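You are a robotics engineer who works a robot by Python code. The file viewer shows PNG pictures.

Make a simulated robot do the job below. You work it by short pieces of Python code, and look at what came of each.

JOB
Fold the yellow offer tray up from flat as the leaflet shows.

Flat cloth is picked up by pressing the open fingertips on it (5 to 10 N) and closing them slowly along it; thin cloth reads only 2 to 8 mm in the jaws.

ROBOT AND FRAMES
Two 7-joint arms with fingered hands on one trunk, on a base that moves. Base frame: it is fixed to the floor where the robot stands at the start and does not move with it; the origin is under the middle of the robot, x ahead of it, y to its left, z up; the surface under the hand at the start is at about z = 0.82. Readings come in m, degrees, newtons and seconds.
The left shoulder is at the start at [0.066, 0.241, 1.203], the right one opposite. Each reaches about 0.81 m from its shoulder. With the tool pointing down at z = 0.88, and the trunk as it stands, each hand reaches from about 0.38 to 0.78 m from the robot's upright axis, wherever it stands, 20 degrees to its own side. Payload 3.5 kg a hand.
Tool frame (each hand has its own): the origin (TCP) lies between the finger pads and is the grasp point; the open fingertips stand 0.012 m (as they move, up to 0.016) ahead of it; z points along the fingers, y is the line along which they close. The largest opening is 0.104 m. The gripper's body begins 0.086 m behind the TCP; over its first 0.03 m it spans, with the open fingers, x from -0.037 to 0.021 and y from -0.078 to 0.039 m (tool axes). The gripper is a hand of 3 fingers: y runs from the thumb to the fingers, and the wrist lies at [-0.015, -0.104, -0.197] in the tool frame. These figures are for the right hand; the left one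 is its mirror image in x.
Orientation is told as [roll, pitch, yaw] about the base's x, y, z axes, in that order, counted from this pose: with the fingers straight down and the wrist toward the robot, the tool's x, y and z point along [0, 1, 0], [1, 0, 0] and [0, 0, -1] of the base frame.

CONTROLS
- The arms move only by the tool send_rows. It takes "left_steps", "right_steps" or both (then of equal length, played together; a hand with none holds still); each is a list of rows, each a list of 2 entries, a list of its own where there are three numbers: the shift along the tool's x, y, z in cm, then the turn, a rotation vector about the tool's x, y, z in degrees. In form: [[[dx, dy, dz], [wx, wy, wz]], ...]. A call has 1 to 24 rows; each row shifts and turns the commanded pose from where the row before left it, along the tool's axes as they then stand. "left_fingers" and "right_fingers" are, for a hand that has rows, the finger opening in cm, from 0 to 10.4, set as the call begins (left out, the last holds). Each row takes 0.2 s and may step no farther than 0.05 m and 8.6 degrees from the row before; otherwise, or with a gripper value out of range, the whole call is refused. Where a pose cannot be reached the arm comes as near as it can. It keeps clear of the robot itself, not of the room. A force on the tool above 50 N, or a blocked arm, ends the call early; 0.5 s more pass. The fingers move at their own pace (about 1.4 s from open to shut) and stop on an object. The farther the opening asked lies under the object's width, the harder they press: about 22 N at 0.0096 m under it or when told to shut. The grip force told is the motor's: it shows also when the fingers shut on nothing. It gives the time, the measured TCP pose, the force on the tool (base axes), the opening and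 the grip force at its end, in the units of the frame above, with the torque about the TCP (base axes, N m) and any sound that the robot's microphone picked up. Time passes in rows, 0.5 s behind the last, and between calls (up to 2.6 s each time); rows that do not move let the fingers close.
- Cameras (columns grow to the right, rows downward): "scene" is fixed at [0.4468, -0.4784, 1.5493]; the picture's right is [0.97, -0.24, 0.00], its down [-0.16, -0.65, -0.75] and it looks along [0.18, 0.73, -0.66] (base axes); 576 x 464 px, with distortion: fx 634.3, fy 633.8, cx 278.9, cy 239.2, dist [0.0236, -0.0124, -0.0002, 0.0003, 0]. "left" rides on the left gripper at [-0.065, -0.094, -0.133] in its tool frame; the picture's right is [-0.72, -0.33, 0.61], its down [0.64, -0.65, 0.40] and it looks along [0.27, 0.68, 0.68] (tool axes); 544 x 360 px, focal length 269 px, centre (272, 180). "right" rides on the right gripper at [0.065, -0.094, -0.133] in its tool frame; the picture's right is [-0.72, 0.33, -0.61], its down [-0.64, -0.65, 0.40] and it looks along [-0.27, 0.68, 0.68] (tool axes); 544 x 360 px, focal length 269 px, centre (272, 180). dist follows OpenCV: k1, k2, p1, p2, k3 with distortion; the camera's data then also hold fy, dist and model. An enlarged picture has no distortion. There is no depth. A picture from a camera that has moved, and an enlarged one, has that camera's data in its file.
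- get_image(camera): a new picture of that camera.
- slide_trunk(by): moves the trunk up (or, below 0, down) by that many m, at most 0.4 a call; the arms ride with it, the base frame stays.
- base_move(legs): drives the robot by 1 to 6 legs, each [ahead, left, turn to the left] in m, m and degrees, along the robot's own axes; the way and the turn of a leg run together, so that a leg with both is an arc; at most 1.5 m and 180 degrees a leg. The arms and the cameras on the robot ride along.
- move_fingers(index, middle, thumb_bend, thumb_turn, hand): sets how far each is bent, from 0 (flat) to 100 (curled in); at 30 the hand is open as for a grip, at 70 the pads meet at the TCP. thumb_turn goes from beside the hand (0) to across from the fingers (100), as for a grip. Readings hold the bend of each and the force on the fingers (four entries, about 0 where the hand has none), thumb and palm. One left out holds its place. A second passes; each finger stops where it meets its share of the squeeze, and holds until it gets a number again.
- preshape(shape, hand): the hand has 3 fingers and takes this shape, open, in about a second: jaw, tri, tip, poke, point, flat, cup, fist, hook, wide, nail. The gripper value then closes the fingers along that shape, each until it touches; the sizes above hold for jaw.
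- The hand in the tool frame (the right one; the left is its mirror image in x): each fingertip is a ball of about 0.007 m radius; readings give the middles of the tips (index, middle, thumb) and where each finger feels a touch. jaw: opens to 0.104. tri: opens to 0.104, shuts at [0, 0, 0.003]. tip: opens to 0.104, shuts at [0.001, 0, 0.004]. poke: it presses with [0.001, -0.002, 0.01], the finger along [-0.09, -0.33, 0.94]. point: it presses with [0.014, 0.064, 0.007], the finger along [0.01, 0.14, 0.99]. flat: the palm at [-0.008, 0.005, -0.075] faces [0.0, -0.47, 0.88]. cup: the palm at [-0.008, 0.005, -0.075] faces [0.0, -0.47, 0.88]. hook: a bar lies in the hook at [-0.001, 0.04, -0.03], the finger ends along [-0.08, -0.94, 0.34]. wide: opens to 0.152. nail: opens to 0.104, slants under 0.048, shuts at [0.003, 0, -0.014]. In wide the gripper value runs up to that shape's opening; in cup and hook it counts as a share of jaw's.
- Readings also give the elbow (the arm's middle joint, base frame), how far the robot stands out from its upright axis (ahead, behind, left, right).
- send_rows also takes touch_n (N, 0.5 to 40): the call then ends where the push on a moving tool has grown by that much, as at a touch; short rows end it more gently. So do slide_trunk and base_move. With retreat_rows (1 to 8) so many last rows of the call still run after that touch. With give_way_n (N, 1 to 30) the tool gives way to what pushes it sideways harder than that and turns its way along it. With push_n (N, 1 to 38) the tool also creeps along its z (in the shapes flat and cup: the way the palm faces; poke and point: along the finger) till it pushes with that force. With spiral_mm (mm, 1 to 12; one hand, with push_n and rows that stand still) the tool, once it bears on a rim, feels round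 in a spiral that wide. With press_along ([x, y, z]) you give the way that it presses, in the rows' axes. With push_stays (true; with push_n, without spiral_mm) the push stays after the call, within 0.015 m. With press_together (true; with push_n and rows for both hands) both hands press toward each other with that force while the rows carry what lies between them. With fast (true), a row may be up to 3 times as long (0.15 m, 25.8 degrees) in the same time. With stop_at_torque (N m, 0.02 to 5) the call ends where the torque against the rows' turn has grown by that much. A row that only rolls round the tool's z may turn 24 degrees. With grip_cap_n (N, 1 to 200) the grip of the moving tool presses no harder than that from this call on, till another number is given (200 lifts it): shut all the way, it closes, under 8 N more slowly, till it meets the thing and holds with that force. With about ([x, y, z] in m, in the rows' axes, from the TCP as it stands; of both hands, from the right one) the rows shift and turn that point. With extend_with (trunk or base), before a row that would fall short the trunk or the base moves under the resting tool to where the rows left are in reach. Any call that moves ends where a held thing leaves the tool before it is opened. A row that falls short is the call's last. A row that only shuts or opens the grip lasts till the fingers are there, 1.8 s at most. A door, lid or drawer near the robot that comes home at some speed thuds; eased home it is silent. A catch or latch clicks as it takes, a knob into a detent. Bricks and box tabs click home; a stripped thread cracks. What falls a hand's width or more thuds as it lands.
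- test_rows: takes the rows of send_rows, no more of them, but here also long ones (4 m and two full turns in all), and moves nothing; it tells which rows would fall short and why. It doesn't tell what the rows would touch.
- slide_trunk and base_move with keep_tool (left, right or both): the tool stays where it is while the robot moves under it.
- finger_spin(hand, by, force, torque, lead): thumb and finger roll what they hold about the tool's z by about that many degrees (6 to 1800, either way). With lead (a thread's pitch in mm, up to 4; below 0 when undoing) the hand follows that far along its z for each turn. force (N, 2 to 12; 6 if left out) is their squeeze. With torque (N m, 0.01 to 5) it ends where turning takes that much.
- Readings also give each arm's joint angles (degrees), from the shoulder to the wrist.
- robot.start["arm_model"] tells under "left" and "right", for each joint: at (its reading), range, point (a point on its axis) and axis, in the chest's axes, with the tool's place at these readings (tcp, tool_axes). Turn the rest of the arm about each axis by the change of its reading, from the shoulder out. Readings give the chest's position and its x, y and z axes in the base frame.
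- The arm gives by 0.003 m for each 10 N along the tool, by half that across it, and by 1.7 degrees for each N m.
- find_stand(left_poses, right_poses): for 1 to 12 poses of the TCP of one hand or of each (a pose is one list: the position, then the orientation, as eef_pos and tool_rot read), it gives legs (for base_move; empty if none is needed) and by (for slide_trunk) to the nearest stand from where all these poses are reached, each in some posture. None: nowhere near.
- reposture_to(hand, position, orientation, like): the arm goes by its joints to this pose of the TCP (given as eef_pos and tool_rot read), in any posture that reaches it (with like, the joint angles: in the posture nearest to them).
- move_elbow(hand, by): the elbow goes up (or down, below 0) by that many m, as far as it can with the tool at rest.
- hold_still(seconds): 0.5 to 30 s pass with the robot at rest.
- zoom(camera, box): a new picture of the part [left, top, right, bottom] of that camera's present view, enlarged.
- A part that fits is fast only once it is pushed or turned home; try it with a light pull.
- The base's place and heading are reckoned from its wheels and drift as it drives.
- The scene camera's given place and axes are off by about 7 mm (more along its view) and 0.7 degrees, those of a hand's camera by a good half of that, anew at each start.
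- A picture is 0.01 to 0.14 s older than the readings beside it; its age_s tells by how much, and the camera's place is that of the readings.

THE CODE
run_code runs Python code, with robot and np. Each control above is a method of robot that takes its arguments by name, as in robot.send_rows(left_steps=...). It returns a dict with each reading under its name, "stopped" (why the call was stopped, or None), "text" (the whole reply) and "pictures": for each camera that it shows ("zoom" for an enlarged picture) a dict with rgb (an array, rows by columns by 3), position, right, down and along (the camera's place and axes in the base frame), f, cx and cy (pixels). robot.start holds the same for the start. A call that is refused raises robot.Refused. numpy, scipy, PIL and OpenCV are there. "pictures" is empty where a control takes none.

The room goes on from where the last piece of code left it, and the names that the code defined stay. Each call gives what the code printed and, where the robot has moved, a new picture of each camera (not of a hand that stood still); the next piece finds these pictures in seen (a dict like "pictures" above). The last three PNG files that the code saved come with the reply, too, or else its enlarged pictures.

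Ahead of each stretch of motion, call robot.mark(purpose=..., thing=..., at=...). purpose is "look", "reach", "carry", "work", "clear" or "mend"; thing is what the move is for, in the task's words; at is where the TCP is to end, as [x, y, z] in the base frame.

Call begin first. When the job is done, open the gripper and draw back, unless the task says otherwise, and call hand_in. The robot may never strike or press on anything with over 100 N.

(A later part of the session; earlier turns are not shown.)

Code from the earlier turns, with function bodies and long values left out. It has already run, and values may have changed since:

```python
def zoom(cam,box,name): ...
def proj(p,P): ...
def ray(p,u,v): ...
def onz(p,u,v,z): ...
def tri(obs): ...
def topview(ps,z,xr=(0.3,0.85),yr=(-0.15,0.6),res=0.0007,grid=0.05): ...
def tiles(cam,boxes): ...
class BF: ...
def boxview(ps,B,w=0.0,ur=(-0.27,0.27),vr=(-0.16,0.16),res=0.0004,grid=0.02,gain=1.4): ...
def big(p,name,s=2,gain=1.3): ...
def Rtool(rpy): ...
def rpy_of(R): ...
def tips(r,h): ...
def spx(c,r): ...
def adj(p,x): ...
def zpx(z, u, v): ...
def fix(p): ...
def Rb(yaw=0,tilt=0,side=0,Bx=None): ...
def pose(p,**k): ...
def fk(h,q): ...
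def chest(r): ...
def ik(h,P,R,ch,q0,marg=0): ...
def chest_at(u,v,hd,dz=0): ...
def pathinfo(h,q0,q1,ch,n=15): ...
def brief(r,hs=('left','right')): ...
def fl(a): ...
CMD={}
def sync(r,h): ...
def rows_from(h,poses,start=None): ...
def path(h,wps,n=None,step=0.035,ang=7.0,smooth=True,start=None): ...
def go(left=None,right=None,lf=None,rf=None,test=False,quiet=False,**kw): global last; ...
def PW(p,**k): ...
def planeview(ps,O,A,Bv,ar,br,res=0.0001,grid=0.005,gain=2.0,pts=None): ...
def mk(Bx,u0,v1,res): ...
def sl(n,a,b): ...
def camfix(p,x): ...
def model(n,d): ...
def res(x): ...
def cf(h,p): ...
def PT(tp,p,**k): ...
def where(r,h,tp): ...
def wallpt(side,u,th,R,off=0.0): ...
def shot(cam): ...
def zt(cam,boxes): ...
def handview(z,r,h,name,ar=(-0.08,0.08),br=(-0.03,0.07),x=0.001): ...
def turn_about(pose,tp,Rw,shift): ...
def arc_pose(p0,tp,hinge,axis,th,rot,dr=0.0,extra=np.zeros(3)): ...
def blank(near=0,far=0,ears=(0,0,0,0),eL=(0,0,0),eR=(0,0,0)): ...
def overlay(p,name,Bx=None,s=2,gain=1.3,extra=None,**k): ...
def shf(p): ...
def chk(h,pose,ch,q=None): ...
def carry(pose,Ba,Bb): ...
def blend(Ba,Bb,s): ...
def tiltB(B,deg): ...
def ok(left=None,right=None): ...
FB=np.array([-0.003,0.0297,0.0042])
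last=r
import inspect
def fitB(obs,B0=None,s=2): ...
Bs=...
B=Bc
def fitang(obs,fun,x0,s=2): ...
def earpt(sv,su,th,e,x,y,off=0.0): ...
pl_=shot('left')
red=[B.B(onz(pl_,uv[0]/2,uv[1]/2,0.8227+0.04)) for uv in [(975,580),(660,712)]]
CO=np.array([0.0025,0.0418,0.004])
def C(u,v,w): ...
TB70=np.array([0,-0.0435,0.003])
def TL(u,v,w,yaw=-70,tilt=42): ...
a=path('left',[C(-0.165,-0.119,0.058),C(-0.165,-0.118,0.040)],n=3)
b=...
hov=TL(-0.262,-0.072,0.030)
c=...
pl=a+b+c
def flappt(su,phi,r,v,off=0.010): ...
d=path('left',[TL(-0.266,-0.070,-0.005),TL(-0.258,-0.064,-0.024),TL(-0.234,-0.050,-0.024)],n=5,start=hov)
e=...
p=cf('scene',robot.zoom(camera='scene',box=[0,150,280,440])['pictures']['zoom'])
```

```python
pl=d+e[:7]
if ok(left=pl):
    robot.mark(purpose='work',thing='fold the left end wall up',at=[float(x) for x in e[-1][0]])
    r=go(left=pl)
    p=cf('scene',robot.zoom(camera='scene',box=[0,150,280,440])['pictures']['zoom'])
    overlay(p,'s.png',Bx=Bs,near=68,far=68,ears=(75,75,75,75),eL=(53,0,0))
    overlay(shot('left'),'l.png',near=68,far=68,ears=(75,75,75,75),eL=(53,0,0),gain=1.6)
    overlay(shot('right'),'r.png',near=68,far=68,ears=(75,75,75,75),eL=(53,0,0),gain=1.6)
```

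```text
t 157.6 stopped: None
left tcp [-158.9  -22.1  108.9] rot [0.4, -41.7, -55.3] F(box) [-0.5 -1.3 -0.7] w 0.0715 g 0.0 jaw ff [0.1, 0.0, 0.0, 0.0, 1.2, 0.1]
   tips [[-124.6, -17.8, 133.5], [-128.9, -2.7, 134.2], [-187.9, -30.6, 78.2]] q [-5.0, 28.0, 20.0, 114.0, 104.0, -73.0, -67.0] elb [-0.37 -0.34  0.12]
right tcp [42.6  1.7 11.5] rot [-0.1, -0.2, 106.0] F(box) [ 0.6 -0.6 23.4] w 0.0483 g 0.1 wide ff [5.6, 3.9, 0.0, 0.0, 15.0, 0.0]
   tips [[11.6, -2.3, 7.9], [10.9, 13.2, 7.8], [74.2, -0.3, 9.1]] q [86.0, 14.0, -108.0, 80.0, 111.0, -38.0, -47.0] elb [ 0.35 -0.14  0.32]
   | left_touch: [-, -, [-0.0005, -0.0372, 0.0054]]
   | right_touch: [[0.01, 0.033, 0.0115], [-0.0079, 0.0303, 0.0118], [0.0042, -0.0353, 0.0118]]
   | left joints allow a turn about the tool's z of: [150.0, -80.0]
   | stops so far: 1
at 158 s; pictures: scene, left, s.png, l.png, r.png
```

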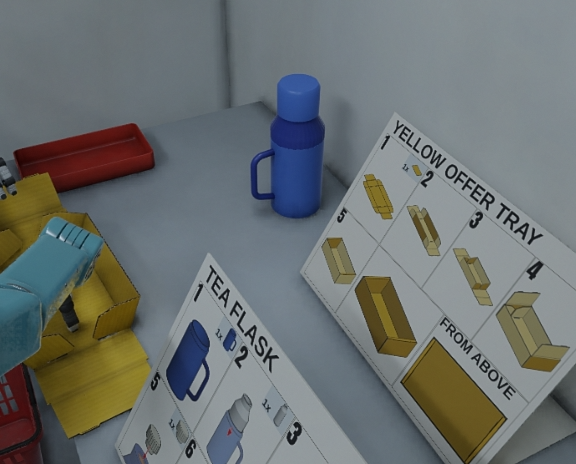

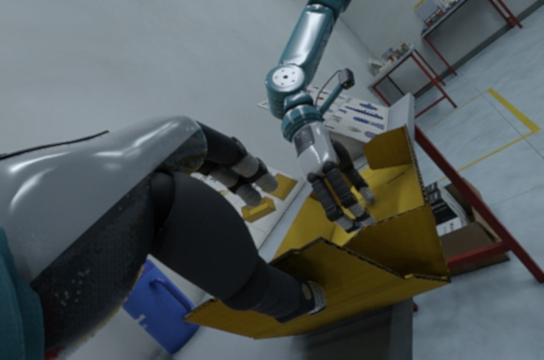

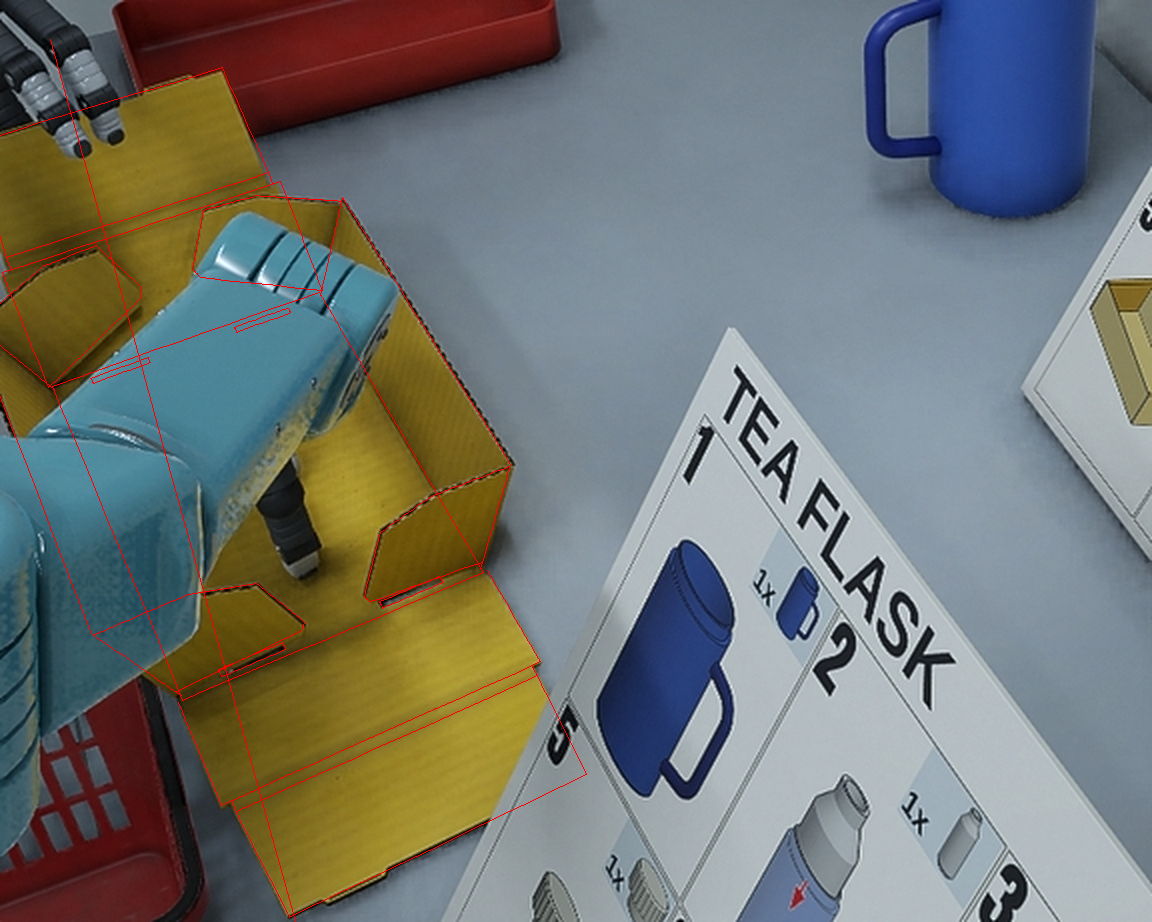

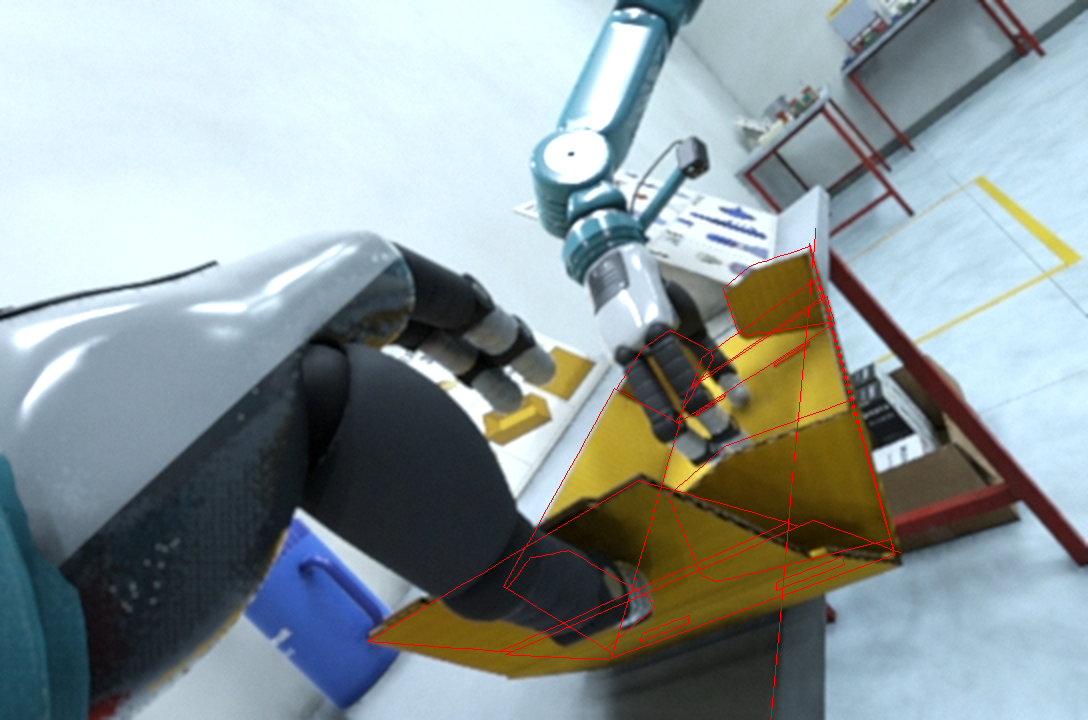

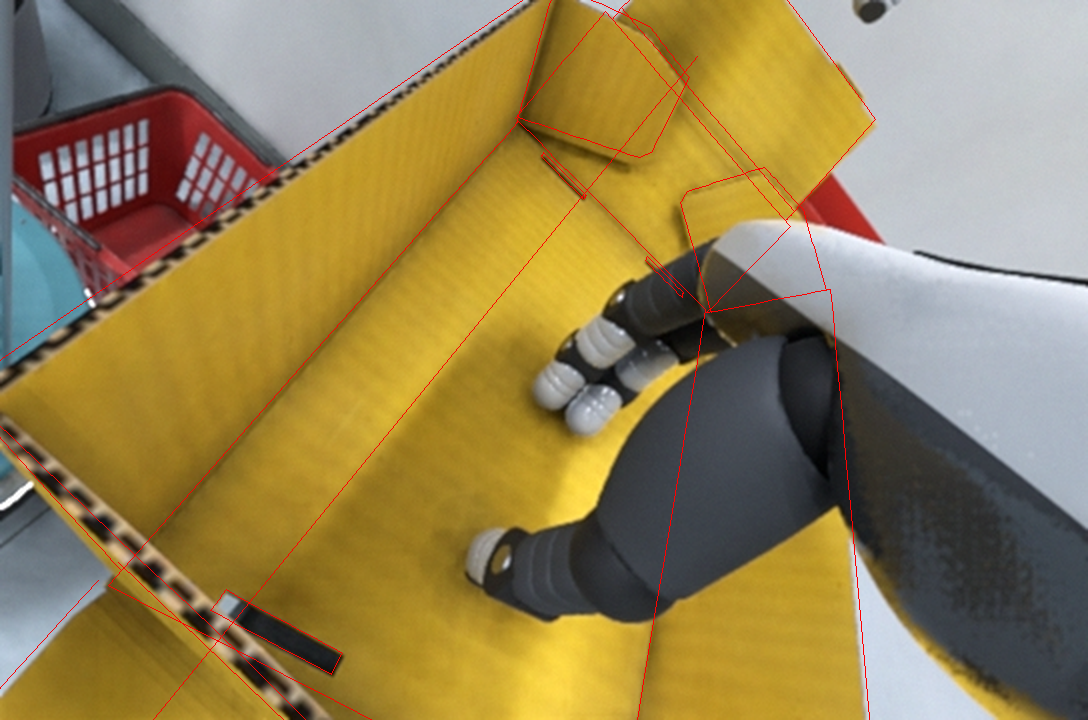

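```python
pl=e[7:]+[TL(*flappt(-1,96,.099,-.02),yaw=-80),TL(*flappt(-1,103,.098,-.02),yaw=-80)]
if ok(left=pl):
    r=go(left=pl)
    p=cf('scene',robot.zoom(camera='scene',box=[0,120,280,440])['pictures']['zoom'])
    k=dict(near=68,far=68,ears=(95,75,95,75),eL=(92,15,15))
    overlay(p,'s.png',Bx=Bs,**k)
    pl_=shot('left'); pr_=shot('right')
    overlay(pl_,'l.png',gain=1.6,**k); overlay(pr_,'r.png',gain=1.6,**k)
```

```text
t 159.3 stopped: None
left tcp [-76.1 -14.1 131.1] rot [0.3, -41.4, -61.5] F(box) [-1.3 -0.5  1. ] w 0.0693 g 0.0 jaw ff [0.0, 0.0, 0.0, 0.0, 2.0, 0.1]
   tips [[-41.5, -13.5, 155.5], [-44.1, 2.0, 156.3], [-106.5, -19.0, 100.6]] q [6.0, 27.0, 6.0, 117.0, 96.0, -70.0, -58.0] elb [-0.35 -0.29  0.11]
right tcp [42.5  1.7 11.7] rot [-0.2, -0.3, 106.0] F(box) [ 1.3 -1.1 25.3] w 0.0477 g 0.1 wide ff [3.9, 5.5, 0.0, 0.0, 15.4, 0.0]
   tips [[11.5, -2.3, 8.1], [12.4, 14.0, 8.0], [74.1, -0.3, 9.2]] q [86.0, 14.0, -108.0, 80.0, 111.0, -38.0, -47.0] elb [ 0.35 -0.14  0.32]
   | left_touch: [-, -, [-0.0008, -0.0415, 0.0093]]
   | right_touch: [[0.0097, 0.0327, 0.0116], [-0.0078, 0.0307, 0.0123], [0.0034, -0.0355, 0.012]]
   | left joints allow a turn about the tool's z of: [160.0, -80.0]
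   | stops so far: 1
at 162 s; pictures: scene, left, s.png, l.png, r.png
```

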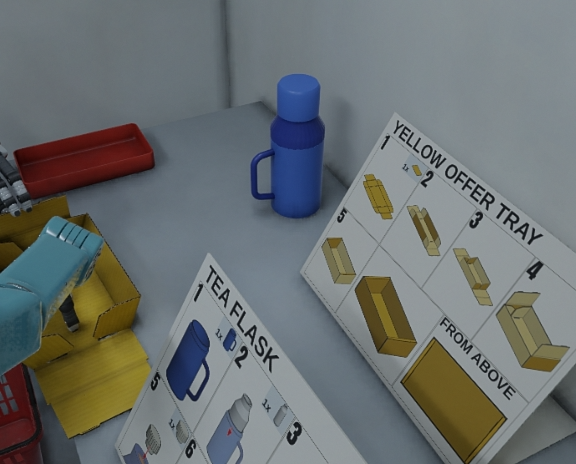

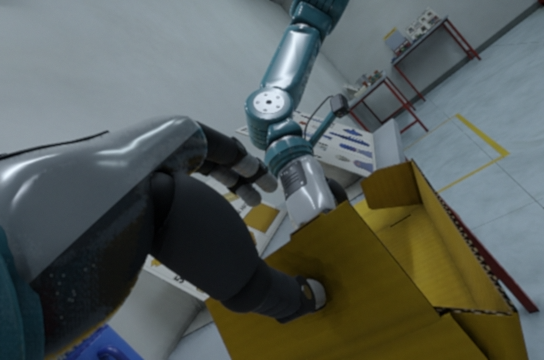

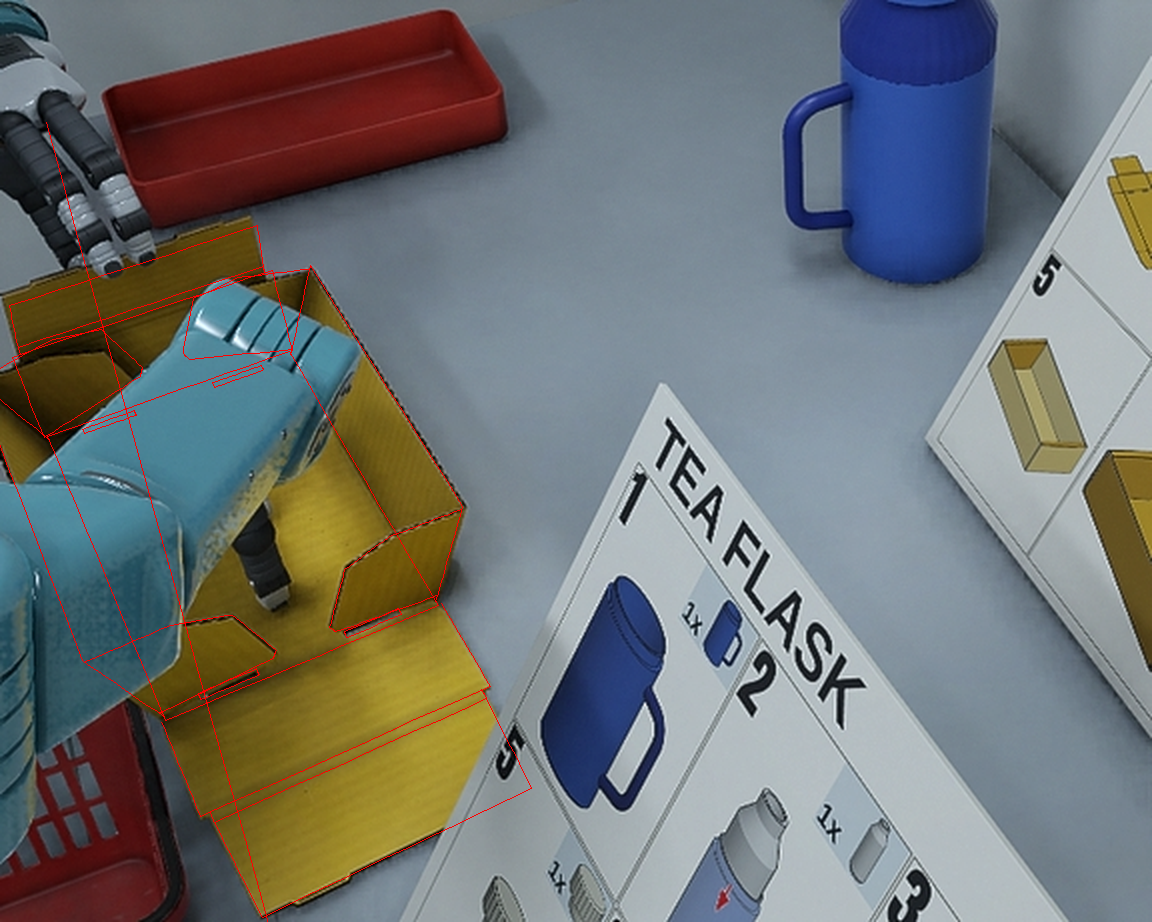

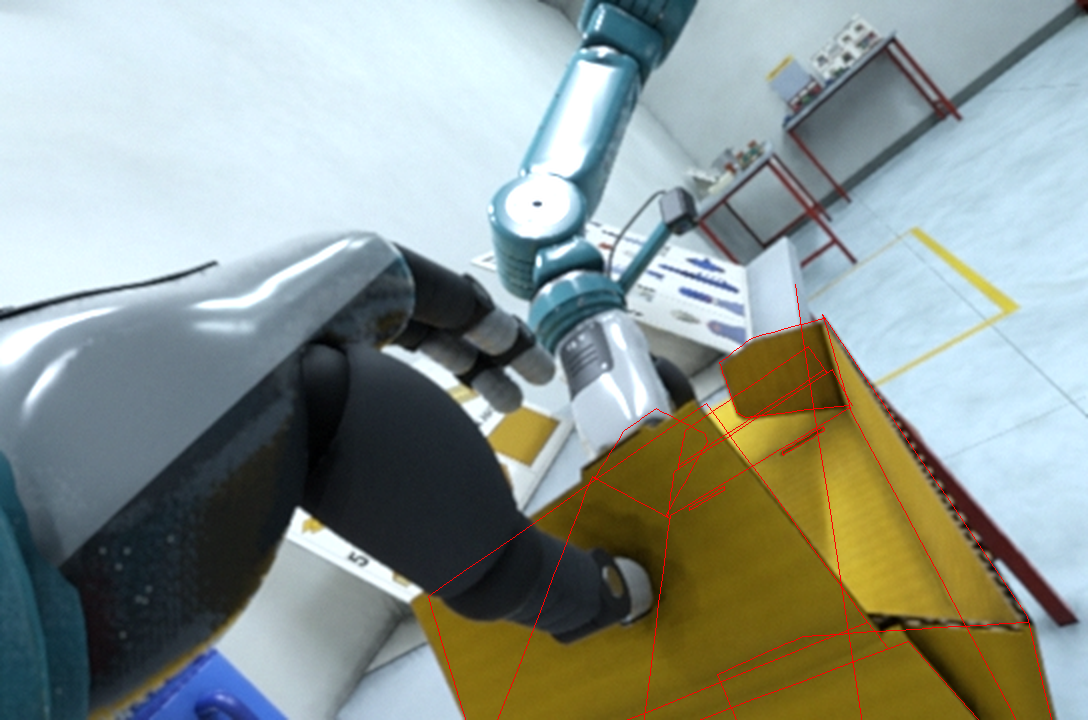

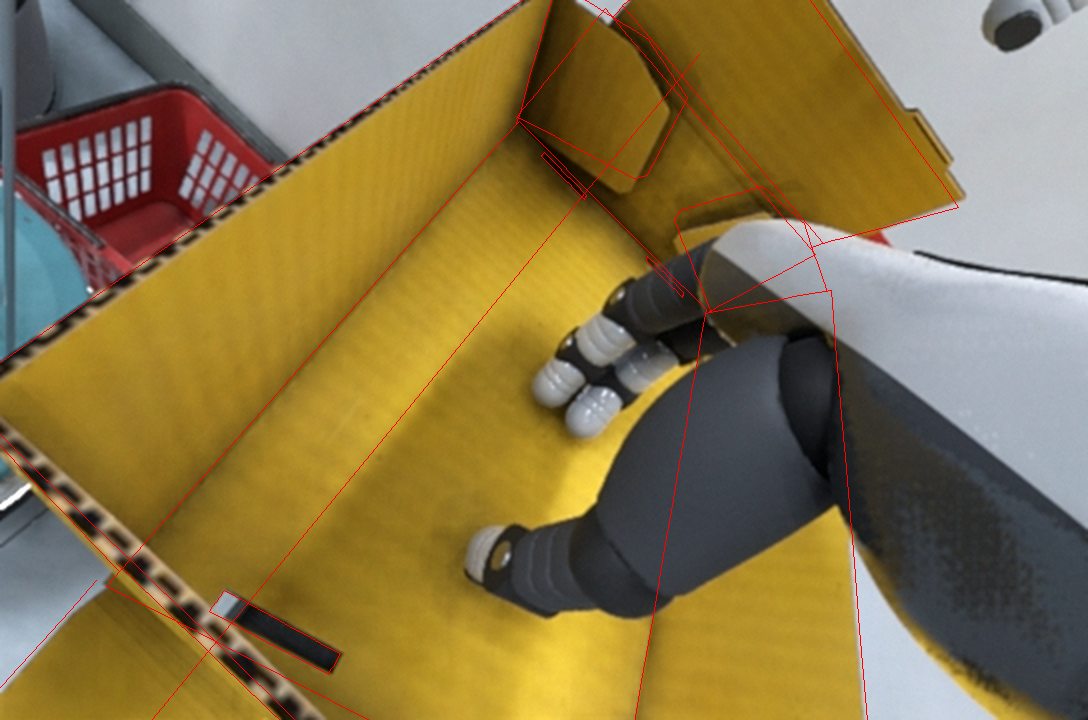

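```python
def chain(su,a,l3,v,off=0.0):
    t1,t2,t3=np.radians(np.cumsum(a)); 
    q=np.array([.118,0])+.0635*np.array([np.cos(t1),np.sin(t1)])+.0065*np.array([np.cos(t2),np.sin(t2)])+l3*np.array([np.cos(t3),np.sin(t3)])+off*np.array([np.sin(t3),-np.cos(t3)])
    return np.array([su*q[0],v,q[1]])
def endtop(su,a1,v): t=np.radians(a1); return np.array([su*(.118+.0635*np.cos(t)),v,.0635*np.sin(t)])
fitang([(pr_,B,[((1,.0655),(966,197))]),(pl_,B,[((1,-.0655),(694,402)),((1,.0655),(412,600)),((0,-.073),(880,632))]),(p,Bs,[((1,.0655),(251,217)),((1,-.0655),(2,296))])],
       lambda x,k: chain(-1,(x[0],x[1]/2,x[1]/2),.0606,k[1],.001) if k[0] else endtop(-1,x[0],k[1]),[95,20])
fitang([(pr_,B,[((.0655,.005),(627,193)),((.0675,.0455),(670,112))])],lambda x,k:earpt(-1,-1,x[0],x[1],*k),[70,100])
pl=path('left',[TL(-0.120,-0.018,0.112,yaw=-81,tilt=36),TL(-0.134,-0.013,0.135,yaw=-84,tilt=26),TL(-0.130,-0.008,0.148,yaw=-86,tilt=18)],n=5)
if ok(left=pl):
    robot.mark(purpose='clear',thing='left end wall',at=[float(x) for x in pl[-1][0]])
    r=go(left=pl)
    p=cf('scene',robot.zoom(camera='scene',box=[0,120,280,440])['pictures']['zoom'])
    k=dict(near=68,far=68,ears=(75,75,75,75),eL=(49,5,4))
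    overlay(p,'s.png',Bx=Bs,**k)
    pl_=shot('left'); pr_=shot('right')
    overlay(pl_,'l.png',gain=1.6,**k); overlay(pr_,'r.png',gain=1.6,**k)
```

```text
[95.9 17.7] res [ 4. -3.  1. -3.  2. -2. 23. -5.  2. -2.  3. -1.]
[ 68.4 110.9] res [-2.  1.  2. -1.]
t 164.2 stopped: None
left tcp [-90.   -4.9 164.5] rot [0.1, -17.8, -67.2] F(box) [-0.2  0.3 -0.3] w 0.0707 g 0.1 jaw ff [0.1, 0.0, 0.0, 0.0, 0.1, 0.0]
   tips [[-48.6, -7.2, 173.2], [-49.4, 8.5, 173.8], [-130.0, -8.7, 147.8]] q [28.0, 39.0, -8.0, 119.0, 88.0, -83.0, -36.0] elb [-0.38 -0.19  0.17]
right tcp [40.6  2.7 11.9] rot [-0.4, 0.0, 106.1] F(box) [-0.5 -0.3 25. ] w 0.0482 g 0.1 wide ff [3.1, 6.0, 0.2, 0.1, 16.0, 0.0]
   tips [[9.4, -2.9, 7.4], [10.5, 14.9, 8.1], [72.2, 0.7, 9.6]] q [86.0, 14.0, -108.0, 80.0, 111.0, -38.0, -47.0] elb [ 0.35 -0.14  0.32]
   | right_touch: [[0.011, 0.0327, 0.0113], [-0.0086, 0.03, 0.012], [0.0034, -0.0373, 0.0113]]
   | left joints allow a turn about the tool's z of: [170.0, -100.0]
   | stops so far: 1
at 164 s; pictures: scene, left, s.png, l.png, r.png
```

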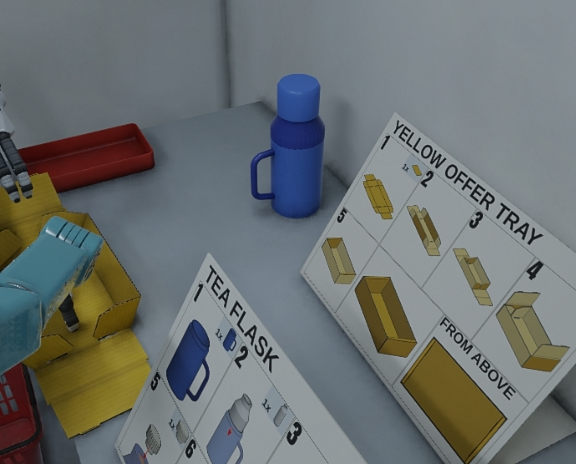

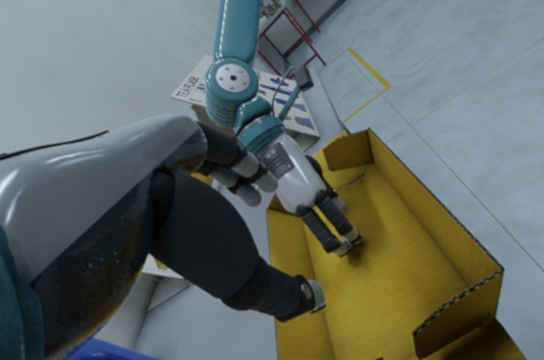

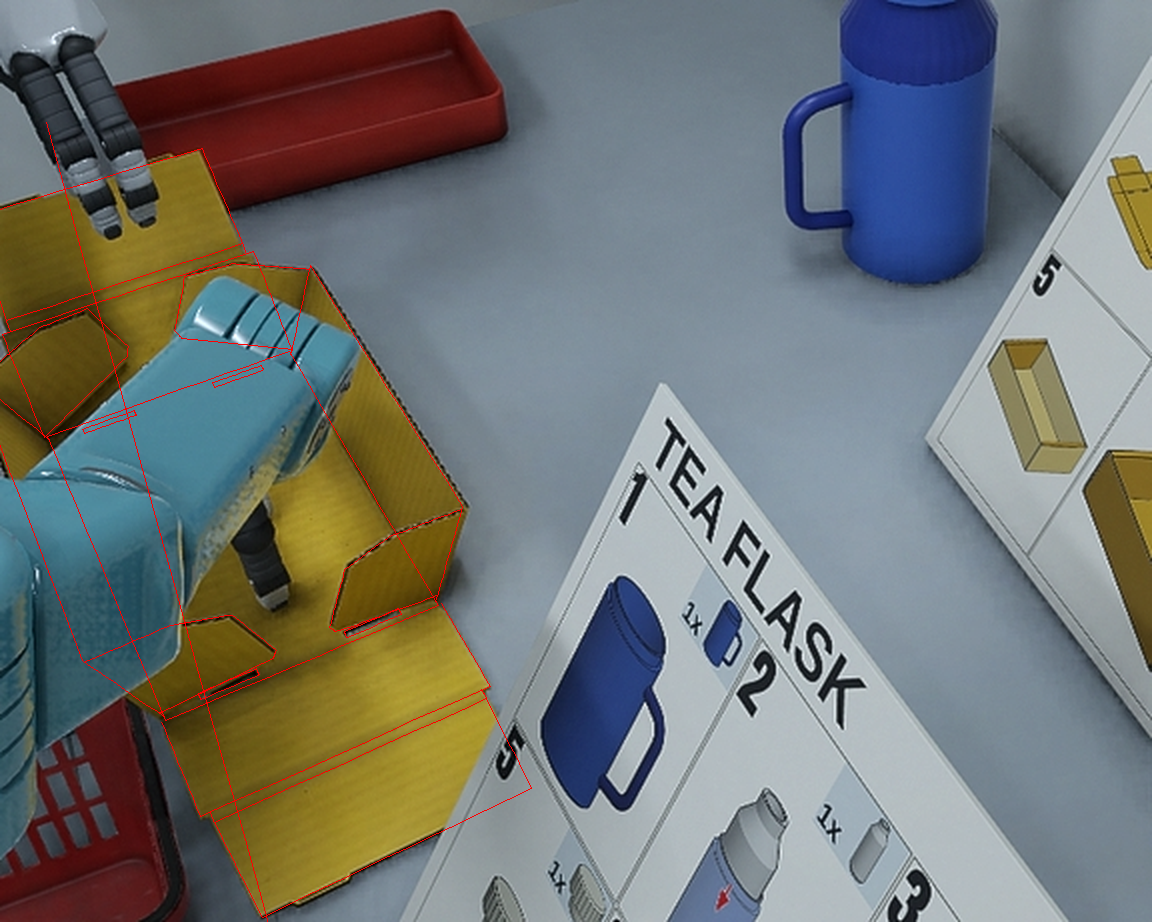

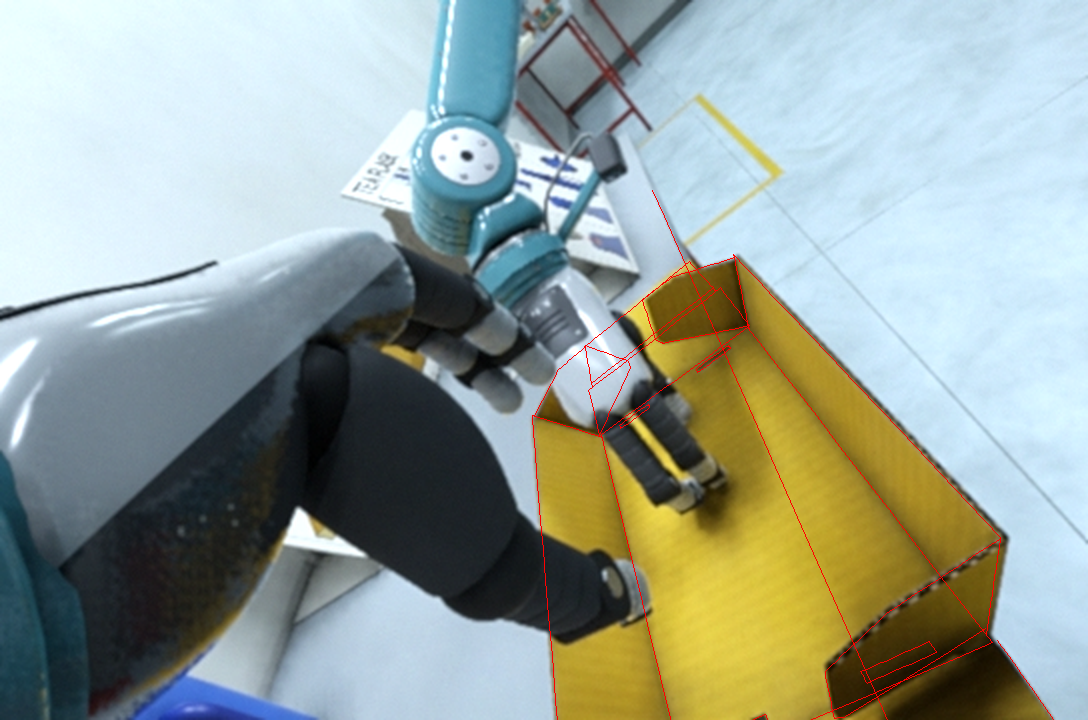

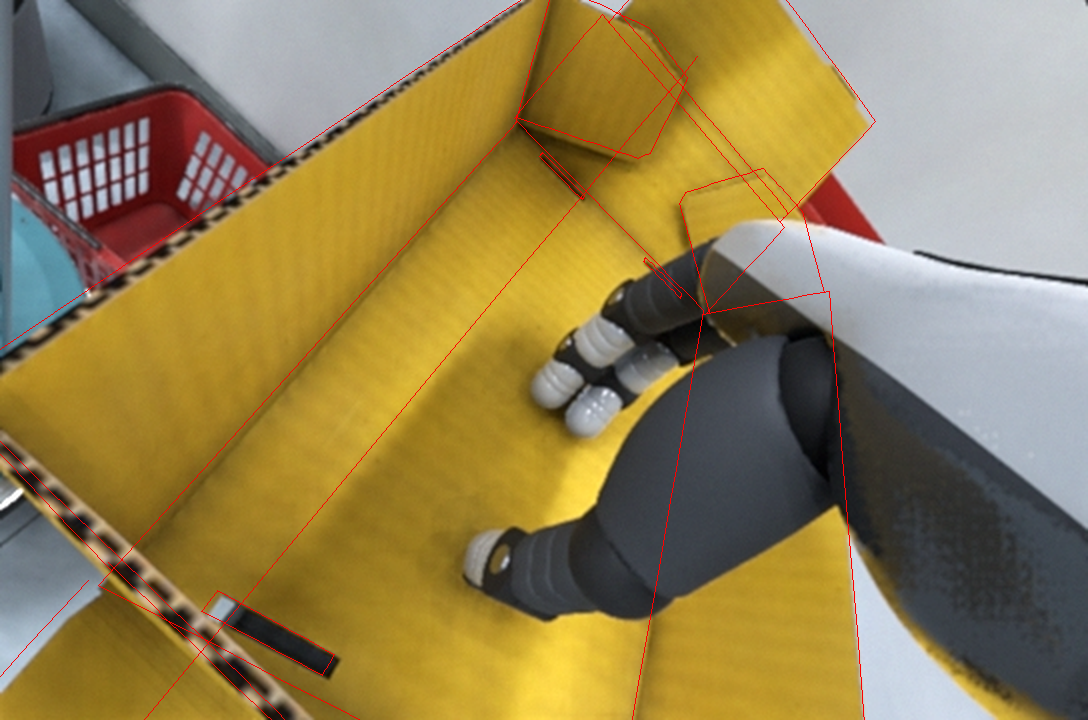

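```python
sync(last,'right')
TB48=np.array([0,-0.033,0.003])
def TR(u,v,w,yaw=15,tilt=38): return PT(TB48,(u,v,w),yaw=yaw,tilt=tilt)
hov=TR(0.178,-0.094,0.040)
pr=path('right',[PW((0.046,0.002,0.060),yaw=86),PW((0.075,-0.005,0.112),yaw=72,tilt=6),PW((0.135,-0.035,0.118),yaw=42,tilt=22),PW((0.165,-0.058,0.095),yaw=24,tilt=33),hov],n=17)
tl=PW((-0.052,0.004,0.0155),yaw=-90)
pl=[CMD['left']]*2+path('left',[PW((-0.070,0.0,0.125),yaw=-88,tilt=8),PW((-0.054,0.004,0.065),yaw=-90),PW((-0.052,0.004,0.028),yaw=-90)],n=11,step=0.02)
pl+=path('left',[tl],n=2,start=pl[-1])
for P_,R_ in pr: print(np.round(B.B(P_+R_@FB)*1000),np.round(B.B(P_+R_@TB48)*1000))
dR=path('right',[TR(0.179,-0.092,0.0),TR(0.178,-0.086,-0.018),TR(0.174,-0.069,-0.019)],n=5,start=hov,step=0.02)
eR=[TR(*flappt(1,ph,r_,v),yaw=yw) for ph,r_,v,yw in [(0,.056,-.068,15),(8,.057,-.067,17),(16,.062,-.063,23),(23,.074,-.056,30),(30,.088,-.049,37),(38,.098,-.044,44),(47,.102,-.040,51),(56,.102,-.036,58),(65,.102,-.032,64),(74,.101,-.028,69),(83,.100,-.024,73),(91,.099,-.022,75),(98,.098,-.022,75)]]
print(ok(left=pl,right=pr)); print(ok(right=pr[1::3]+[hov]+dR[2:]+eR))
```

```text
[13.  7. 36.] [76.  1. 37.]
[18.  7. 60.] [80. -1. 61.]
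[27.  8. 84.] [88. -5. 83.]
[ 39.   8. 104.] [ 99. -11. 101.]
[ 51.   7. 112.] [109. -17. 106.]
[ 62.   5. 115.] [117. -23. 106.]
[ 73.   3. 118.] [125. -29. 106.]
[ 84.  -0. 120.] [133. -36. 106.]
[ 95.  -4. 122.] [141. -43. 105.]
[106.  -7. 124.] [148. -50. 104.]
[117. -11. 125.] [154. -56. 103.]
[127. -15. 125.] [161. -63. 100.]
[138. -20. 121.] [167. -69.  94.]
[148. -26. 115.] [172. -75.  85.]
[156. -32. 108.] [175. -81.  75.]
[163. -38.  96.] [177. -88.  60.]
[168. -45.  78.] [178. -94.  40.]
True
True
at 164 s; pictures: scene
```

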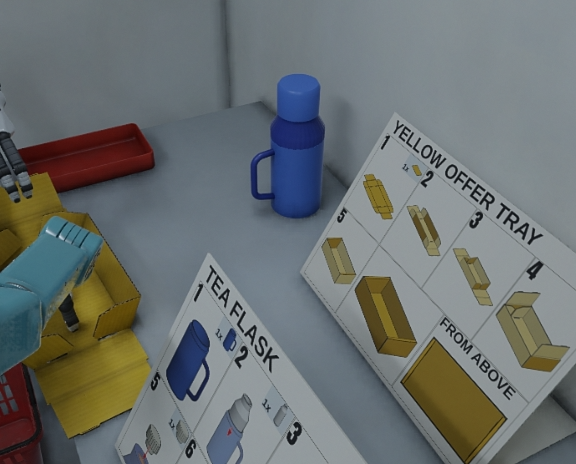

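```python
robot.mark(purpose='reach',thing='right end flap (right hand); tray floor to hold it (left hand)',at=[float(x) for x in hov[0]])
r=go(left=pl,right=pr,lf=4.8)
sync(r,'right')
if not r['stopped'] and abs(r['left_contact_force'][2])<8:
    r=go(left=[CMD['left']]*4,push_n=27,push_stays=True)
p=cf('scene',robot.zoom(camera='scene',box=[0,200,240,440])['pictures']['zoom'])
k=dict(near=68,far=68,ears=(75,75,75,75),eL=(49,5,4))
overlay(p,'s.png',Bx=Bs,**k)
pl_=shot('left'); pr_=shot('right')
overlay(pl_,'l.png',gain=1.6,**k); overlay(pr_,'r.png',gain=1.6,**k)
```

```text
t 168.8 stopped: None
left tcp [-51.6   4.4  15.8] rot [0.1, 0.4, -71.1] F(box) [-0.3 -0.1 -0.1] w 0.0483 g 0.0 jaw ff [0.0, 0.0, 0.0, 0.0, 0.0, 0.0]
   tips [[-19.9, -1.3, 11.5], [-20.5, 15.1, 11.2], [-84.2, 3.6, 13.5]] q [32.0, 32.0, -31.0, 105.0, 65.0, -80.0, -42.0] elb [-0.34 -0.18  0.15]
right tcp [176.1 -72.6  50.2] rot [0.5, -37.4, 33.4] F(box) [-0.7 -0.4  0.2] w 0.0476 g 0.1 wide ff [0.1, 0.0, 0.0, 0.0, 0.0, 0.0]
   tips [[162.9, -48.3, 65.9], [179.8, -43.9, 65.6], [181.6, -95.7, 29.2]] q [29.0, 53.0, -77.0, 132.0, -43.0, -52.0, 86.0] elb [ 0.49 -0.38  0.2 ]
   | left joints allow a turn about the tool's z of: [160.0, -130.0]
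   | right joints allow a turn about the tool's z of: [120.0, -100.0]
   | stops so far: 1
t 170.1 stopped: None
left tcp [-50.6   5.1  12.2] rot [0.2, -0.1, -71.2] F(box) [-3.  -2.4 28. ] w 0.0479 g 0.1 jaw ff [12.4, 2.2, 0.0, 0.1, 12.4, 0.0]
   tips [[-20.7, -0.5, 8.2], [-21.3, 16.2, 9.2], [-84.1, 4.8, 9.0]] q [31.0, 32.0, -31.0, 104.0, 65.0, -79.0, -42.0] elb [-0.34 -0.18  0.15]
right tcp [174.8 -74.   50.4] rot [0.5, -37.4, 33.4] F(box) [-0.4  0.1  0. ] w 0.0476 g 0.0 wide ff [0.0, 0.0, 0.1, 0.0, 0.0, 0.0]
   tips [[161.6, -49.7, 66.1], [178.5, -45.4, 65.8], [180.3, -97.1, 29.4]] q [29.0, 53.0, -77.0, 132.0, -43.0, -52.0, 86.0] elb [ 0.49 -0.38  0.2 ]
   | left_mean force: [-1.75, 0.71, 17.05]
   | left_touch: [[-0.01, 0.0305, 0.012], [0.0077, 0.0293, 0.012], [-0.0045, -0.0379, 0.012]]
   | right_mean force: [0.26, 0.09, 0.03]
   | left joints allow a turn about the tool's z of: [160.0, -120.0]
   | stops so far: 1
at 170 s; pictures: scene, right, left, s.png, l.png, r.png
```

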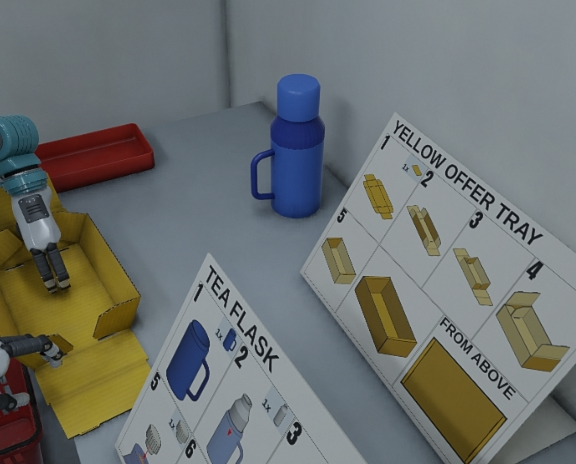

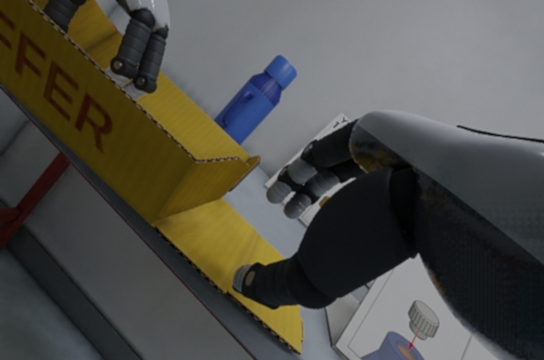

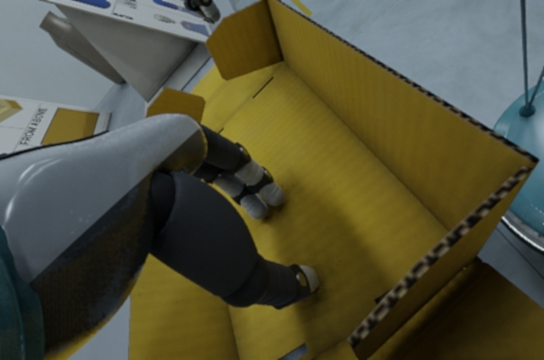

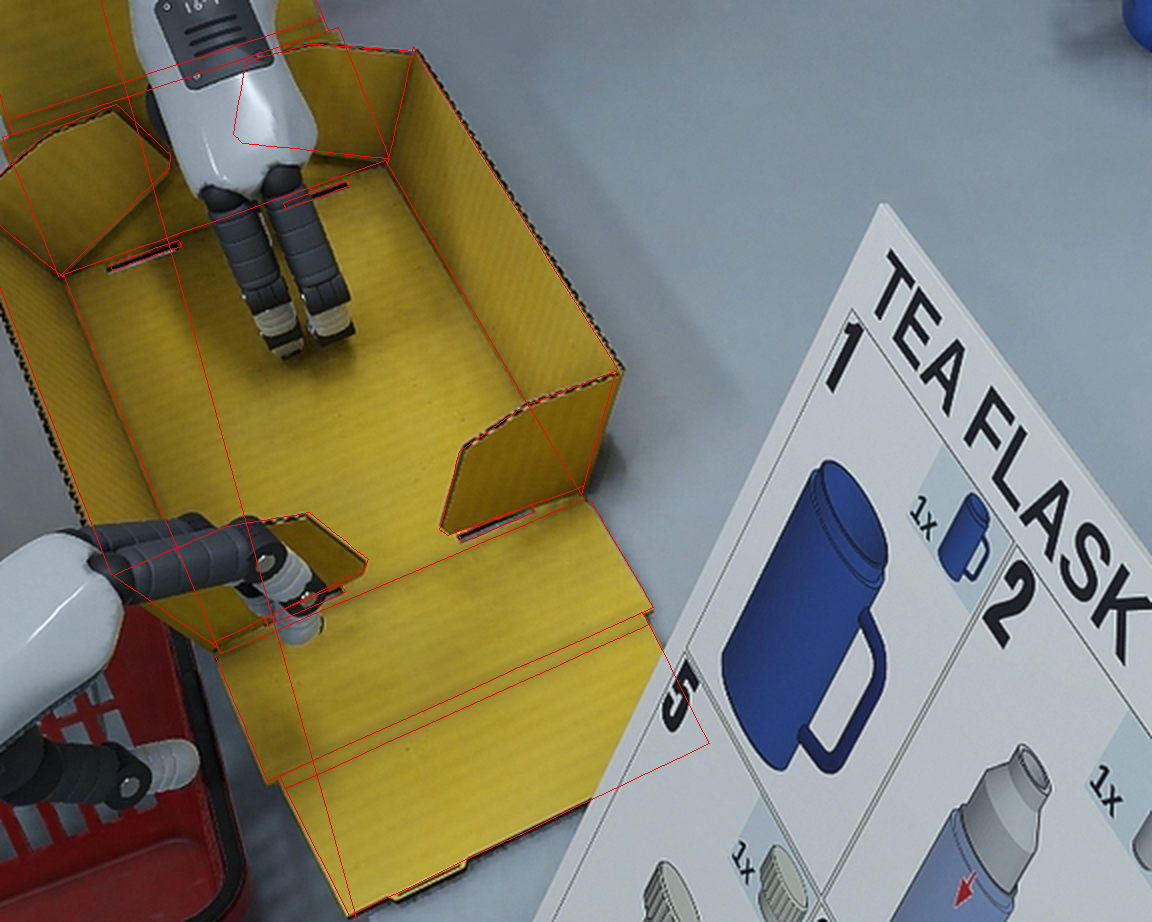

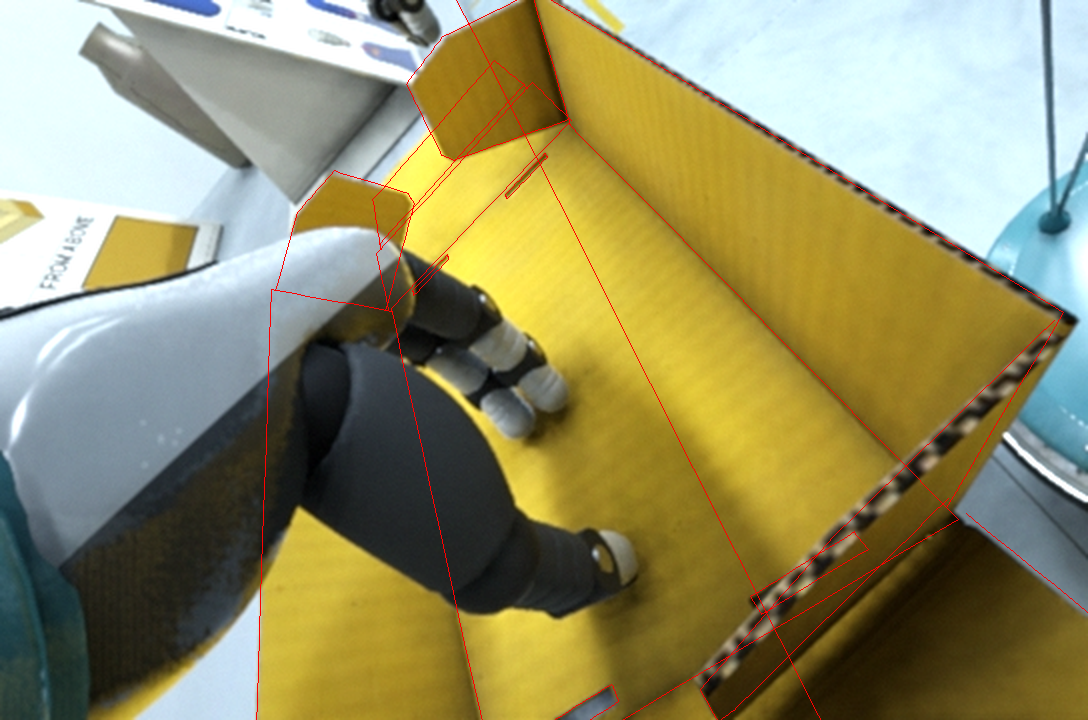

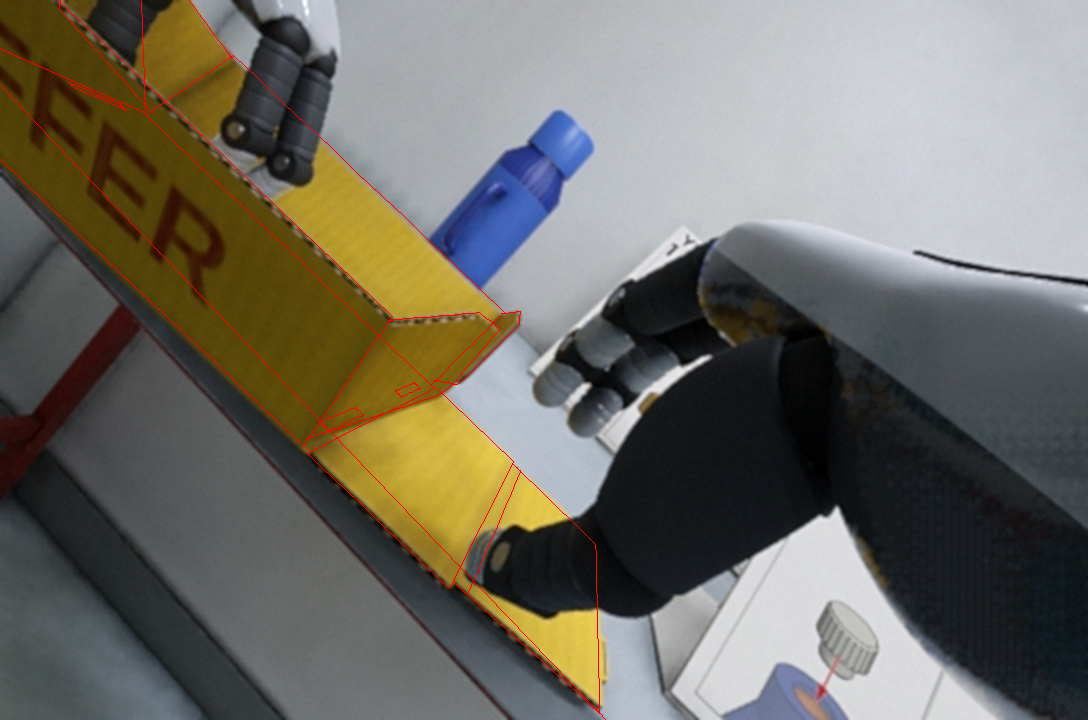

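```python
z=cf('scene',robot.zoom(camera='scene',box=[0,310,110,430])['pictures']['zoom'])
handview(z,last,'right','h.png',ar=(-0.085,0.075),br=(-0.02,0.10),x=-0.008)
print(last['right_fingertips'])
# tea leaflet foot in the right camera
for uv in [(670,693),(700,719)]: print(np.round(B.B(onz(pr_,uv[0]/2,uv[1]/2,0.8202))*1000))
for uv in [(412,86),(300,203)]: print(np.round(B.B(onz(pl_,uv[0]/2,uv[1]/2,0.8202))*1000))
full=shot('scene'); overlay(full,'s.png',Bx=Bs,**k)
```

```text
Traceback (most recent call last):
  File "code98", line 2, in <module>
    handview(z,last,'right','h.png',ar=(-0.085,0.075),br=(-0.02,0.10),x=-0.008)
    ~~~~~~~~^^^^^^^^^^^^^^^^^^^^^^^^^^^^^^^^^^^^^^^^^^^^^^^^^^^^^^^^^^^^^^^^^^^
  File "code28", line 11, in handview
    planeview(z,O+Rt[:,0]*x,Rt[:,1],-Rt[:,2],ar,br,res=0.00015,pts=[(f[1],-f[2]) for f in ft]).save(name)
    ~~~~~~~~~^^^^^^^^^^^^^^^^^^^^^^^^^^^^^^^^^^^^^^^^^^^^^^^^^^^^^^^^^^^^^^^^^^^^^^^^^^^^^^^^^
  File "code19", line 7, in planeview
    uv,zz=proj(p,P); h,ww=p['rgb'].shape[:2]
          ~~~~^^^^^
  File "code3", line 5, in proj
    P=np.asarray(P,float); d=P-p['position']
                               ~^^^^^^^^^^^^
TypeError: string indices must be integers, not 'str'
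at 170 s; pictures: 480_zoom.png
```

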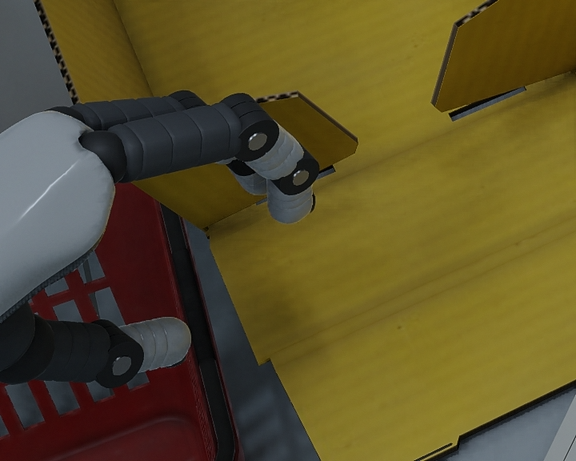

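```python
handview([z],last,'right','h.png',ar=(-0.085,0.075),br=(-0.02,0.10),x=-0.008)
print(last['right_fingertips'])
for uv in [(670,693),(700,719)]: print(np.round(B.B(onz(pr_,uv[0]/2,uv[1]/2,0.8202))*1000))
for uv in [(412,86),(300,203)]: print(np.round(B.B(onz(pl_,uv[0]/2,uv[1]/2,0.8202))*1000))
full=shot('scene'); overlay(full,'s.png',Bx=Bs,**k)
```

```text
[[0.0064, 0.0309, 0.0039], [-0.011, 0.0306, 0.0039], [0.0007, -0.0316, 0.0023]]
[296.  -8.  -2.]
[315.  -7.  -2.]
[353.  -3.  -2.]
[387. 156.  -2.]
at 170 s; pictures: h.png, s.png
```

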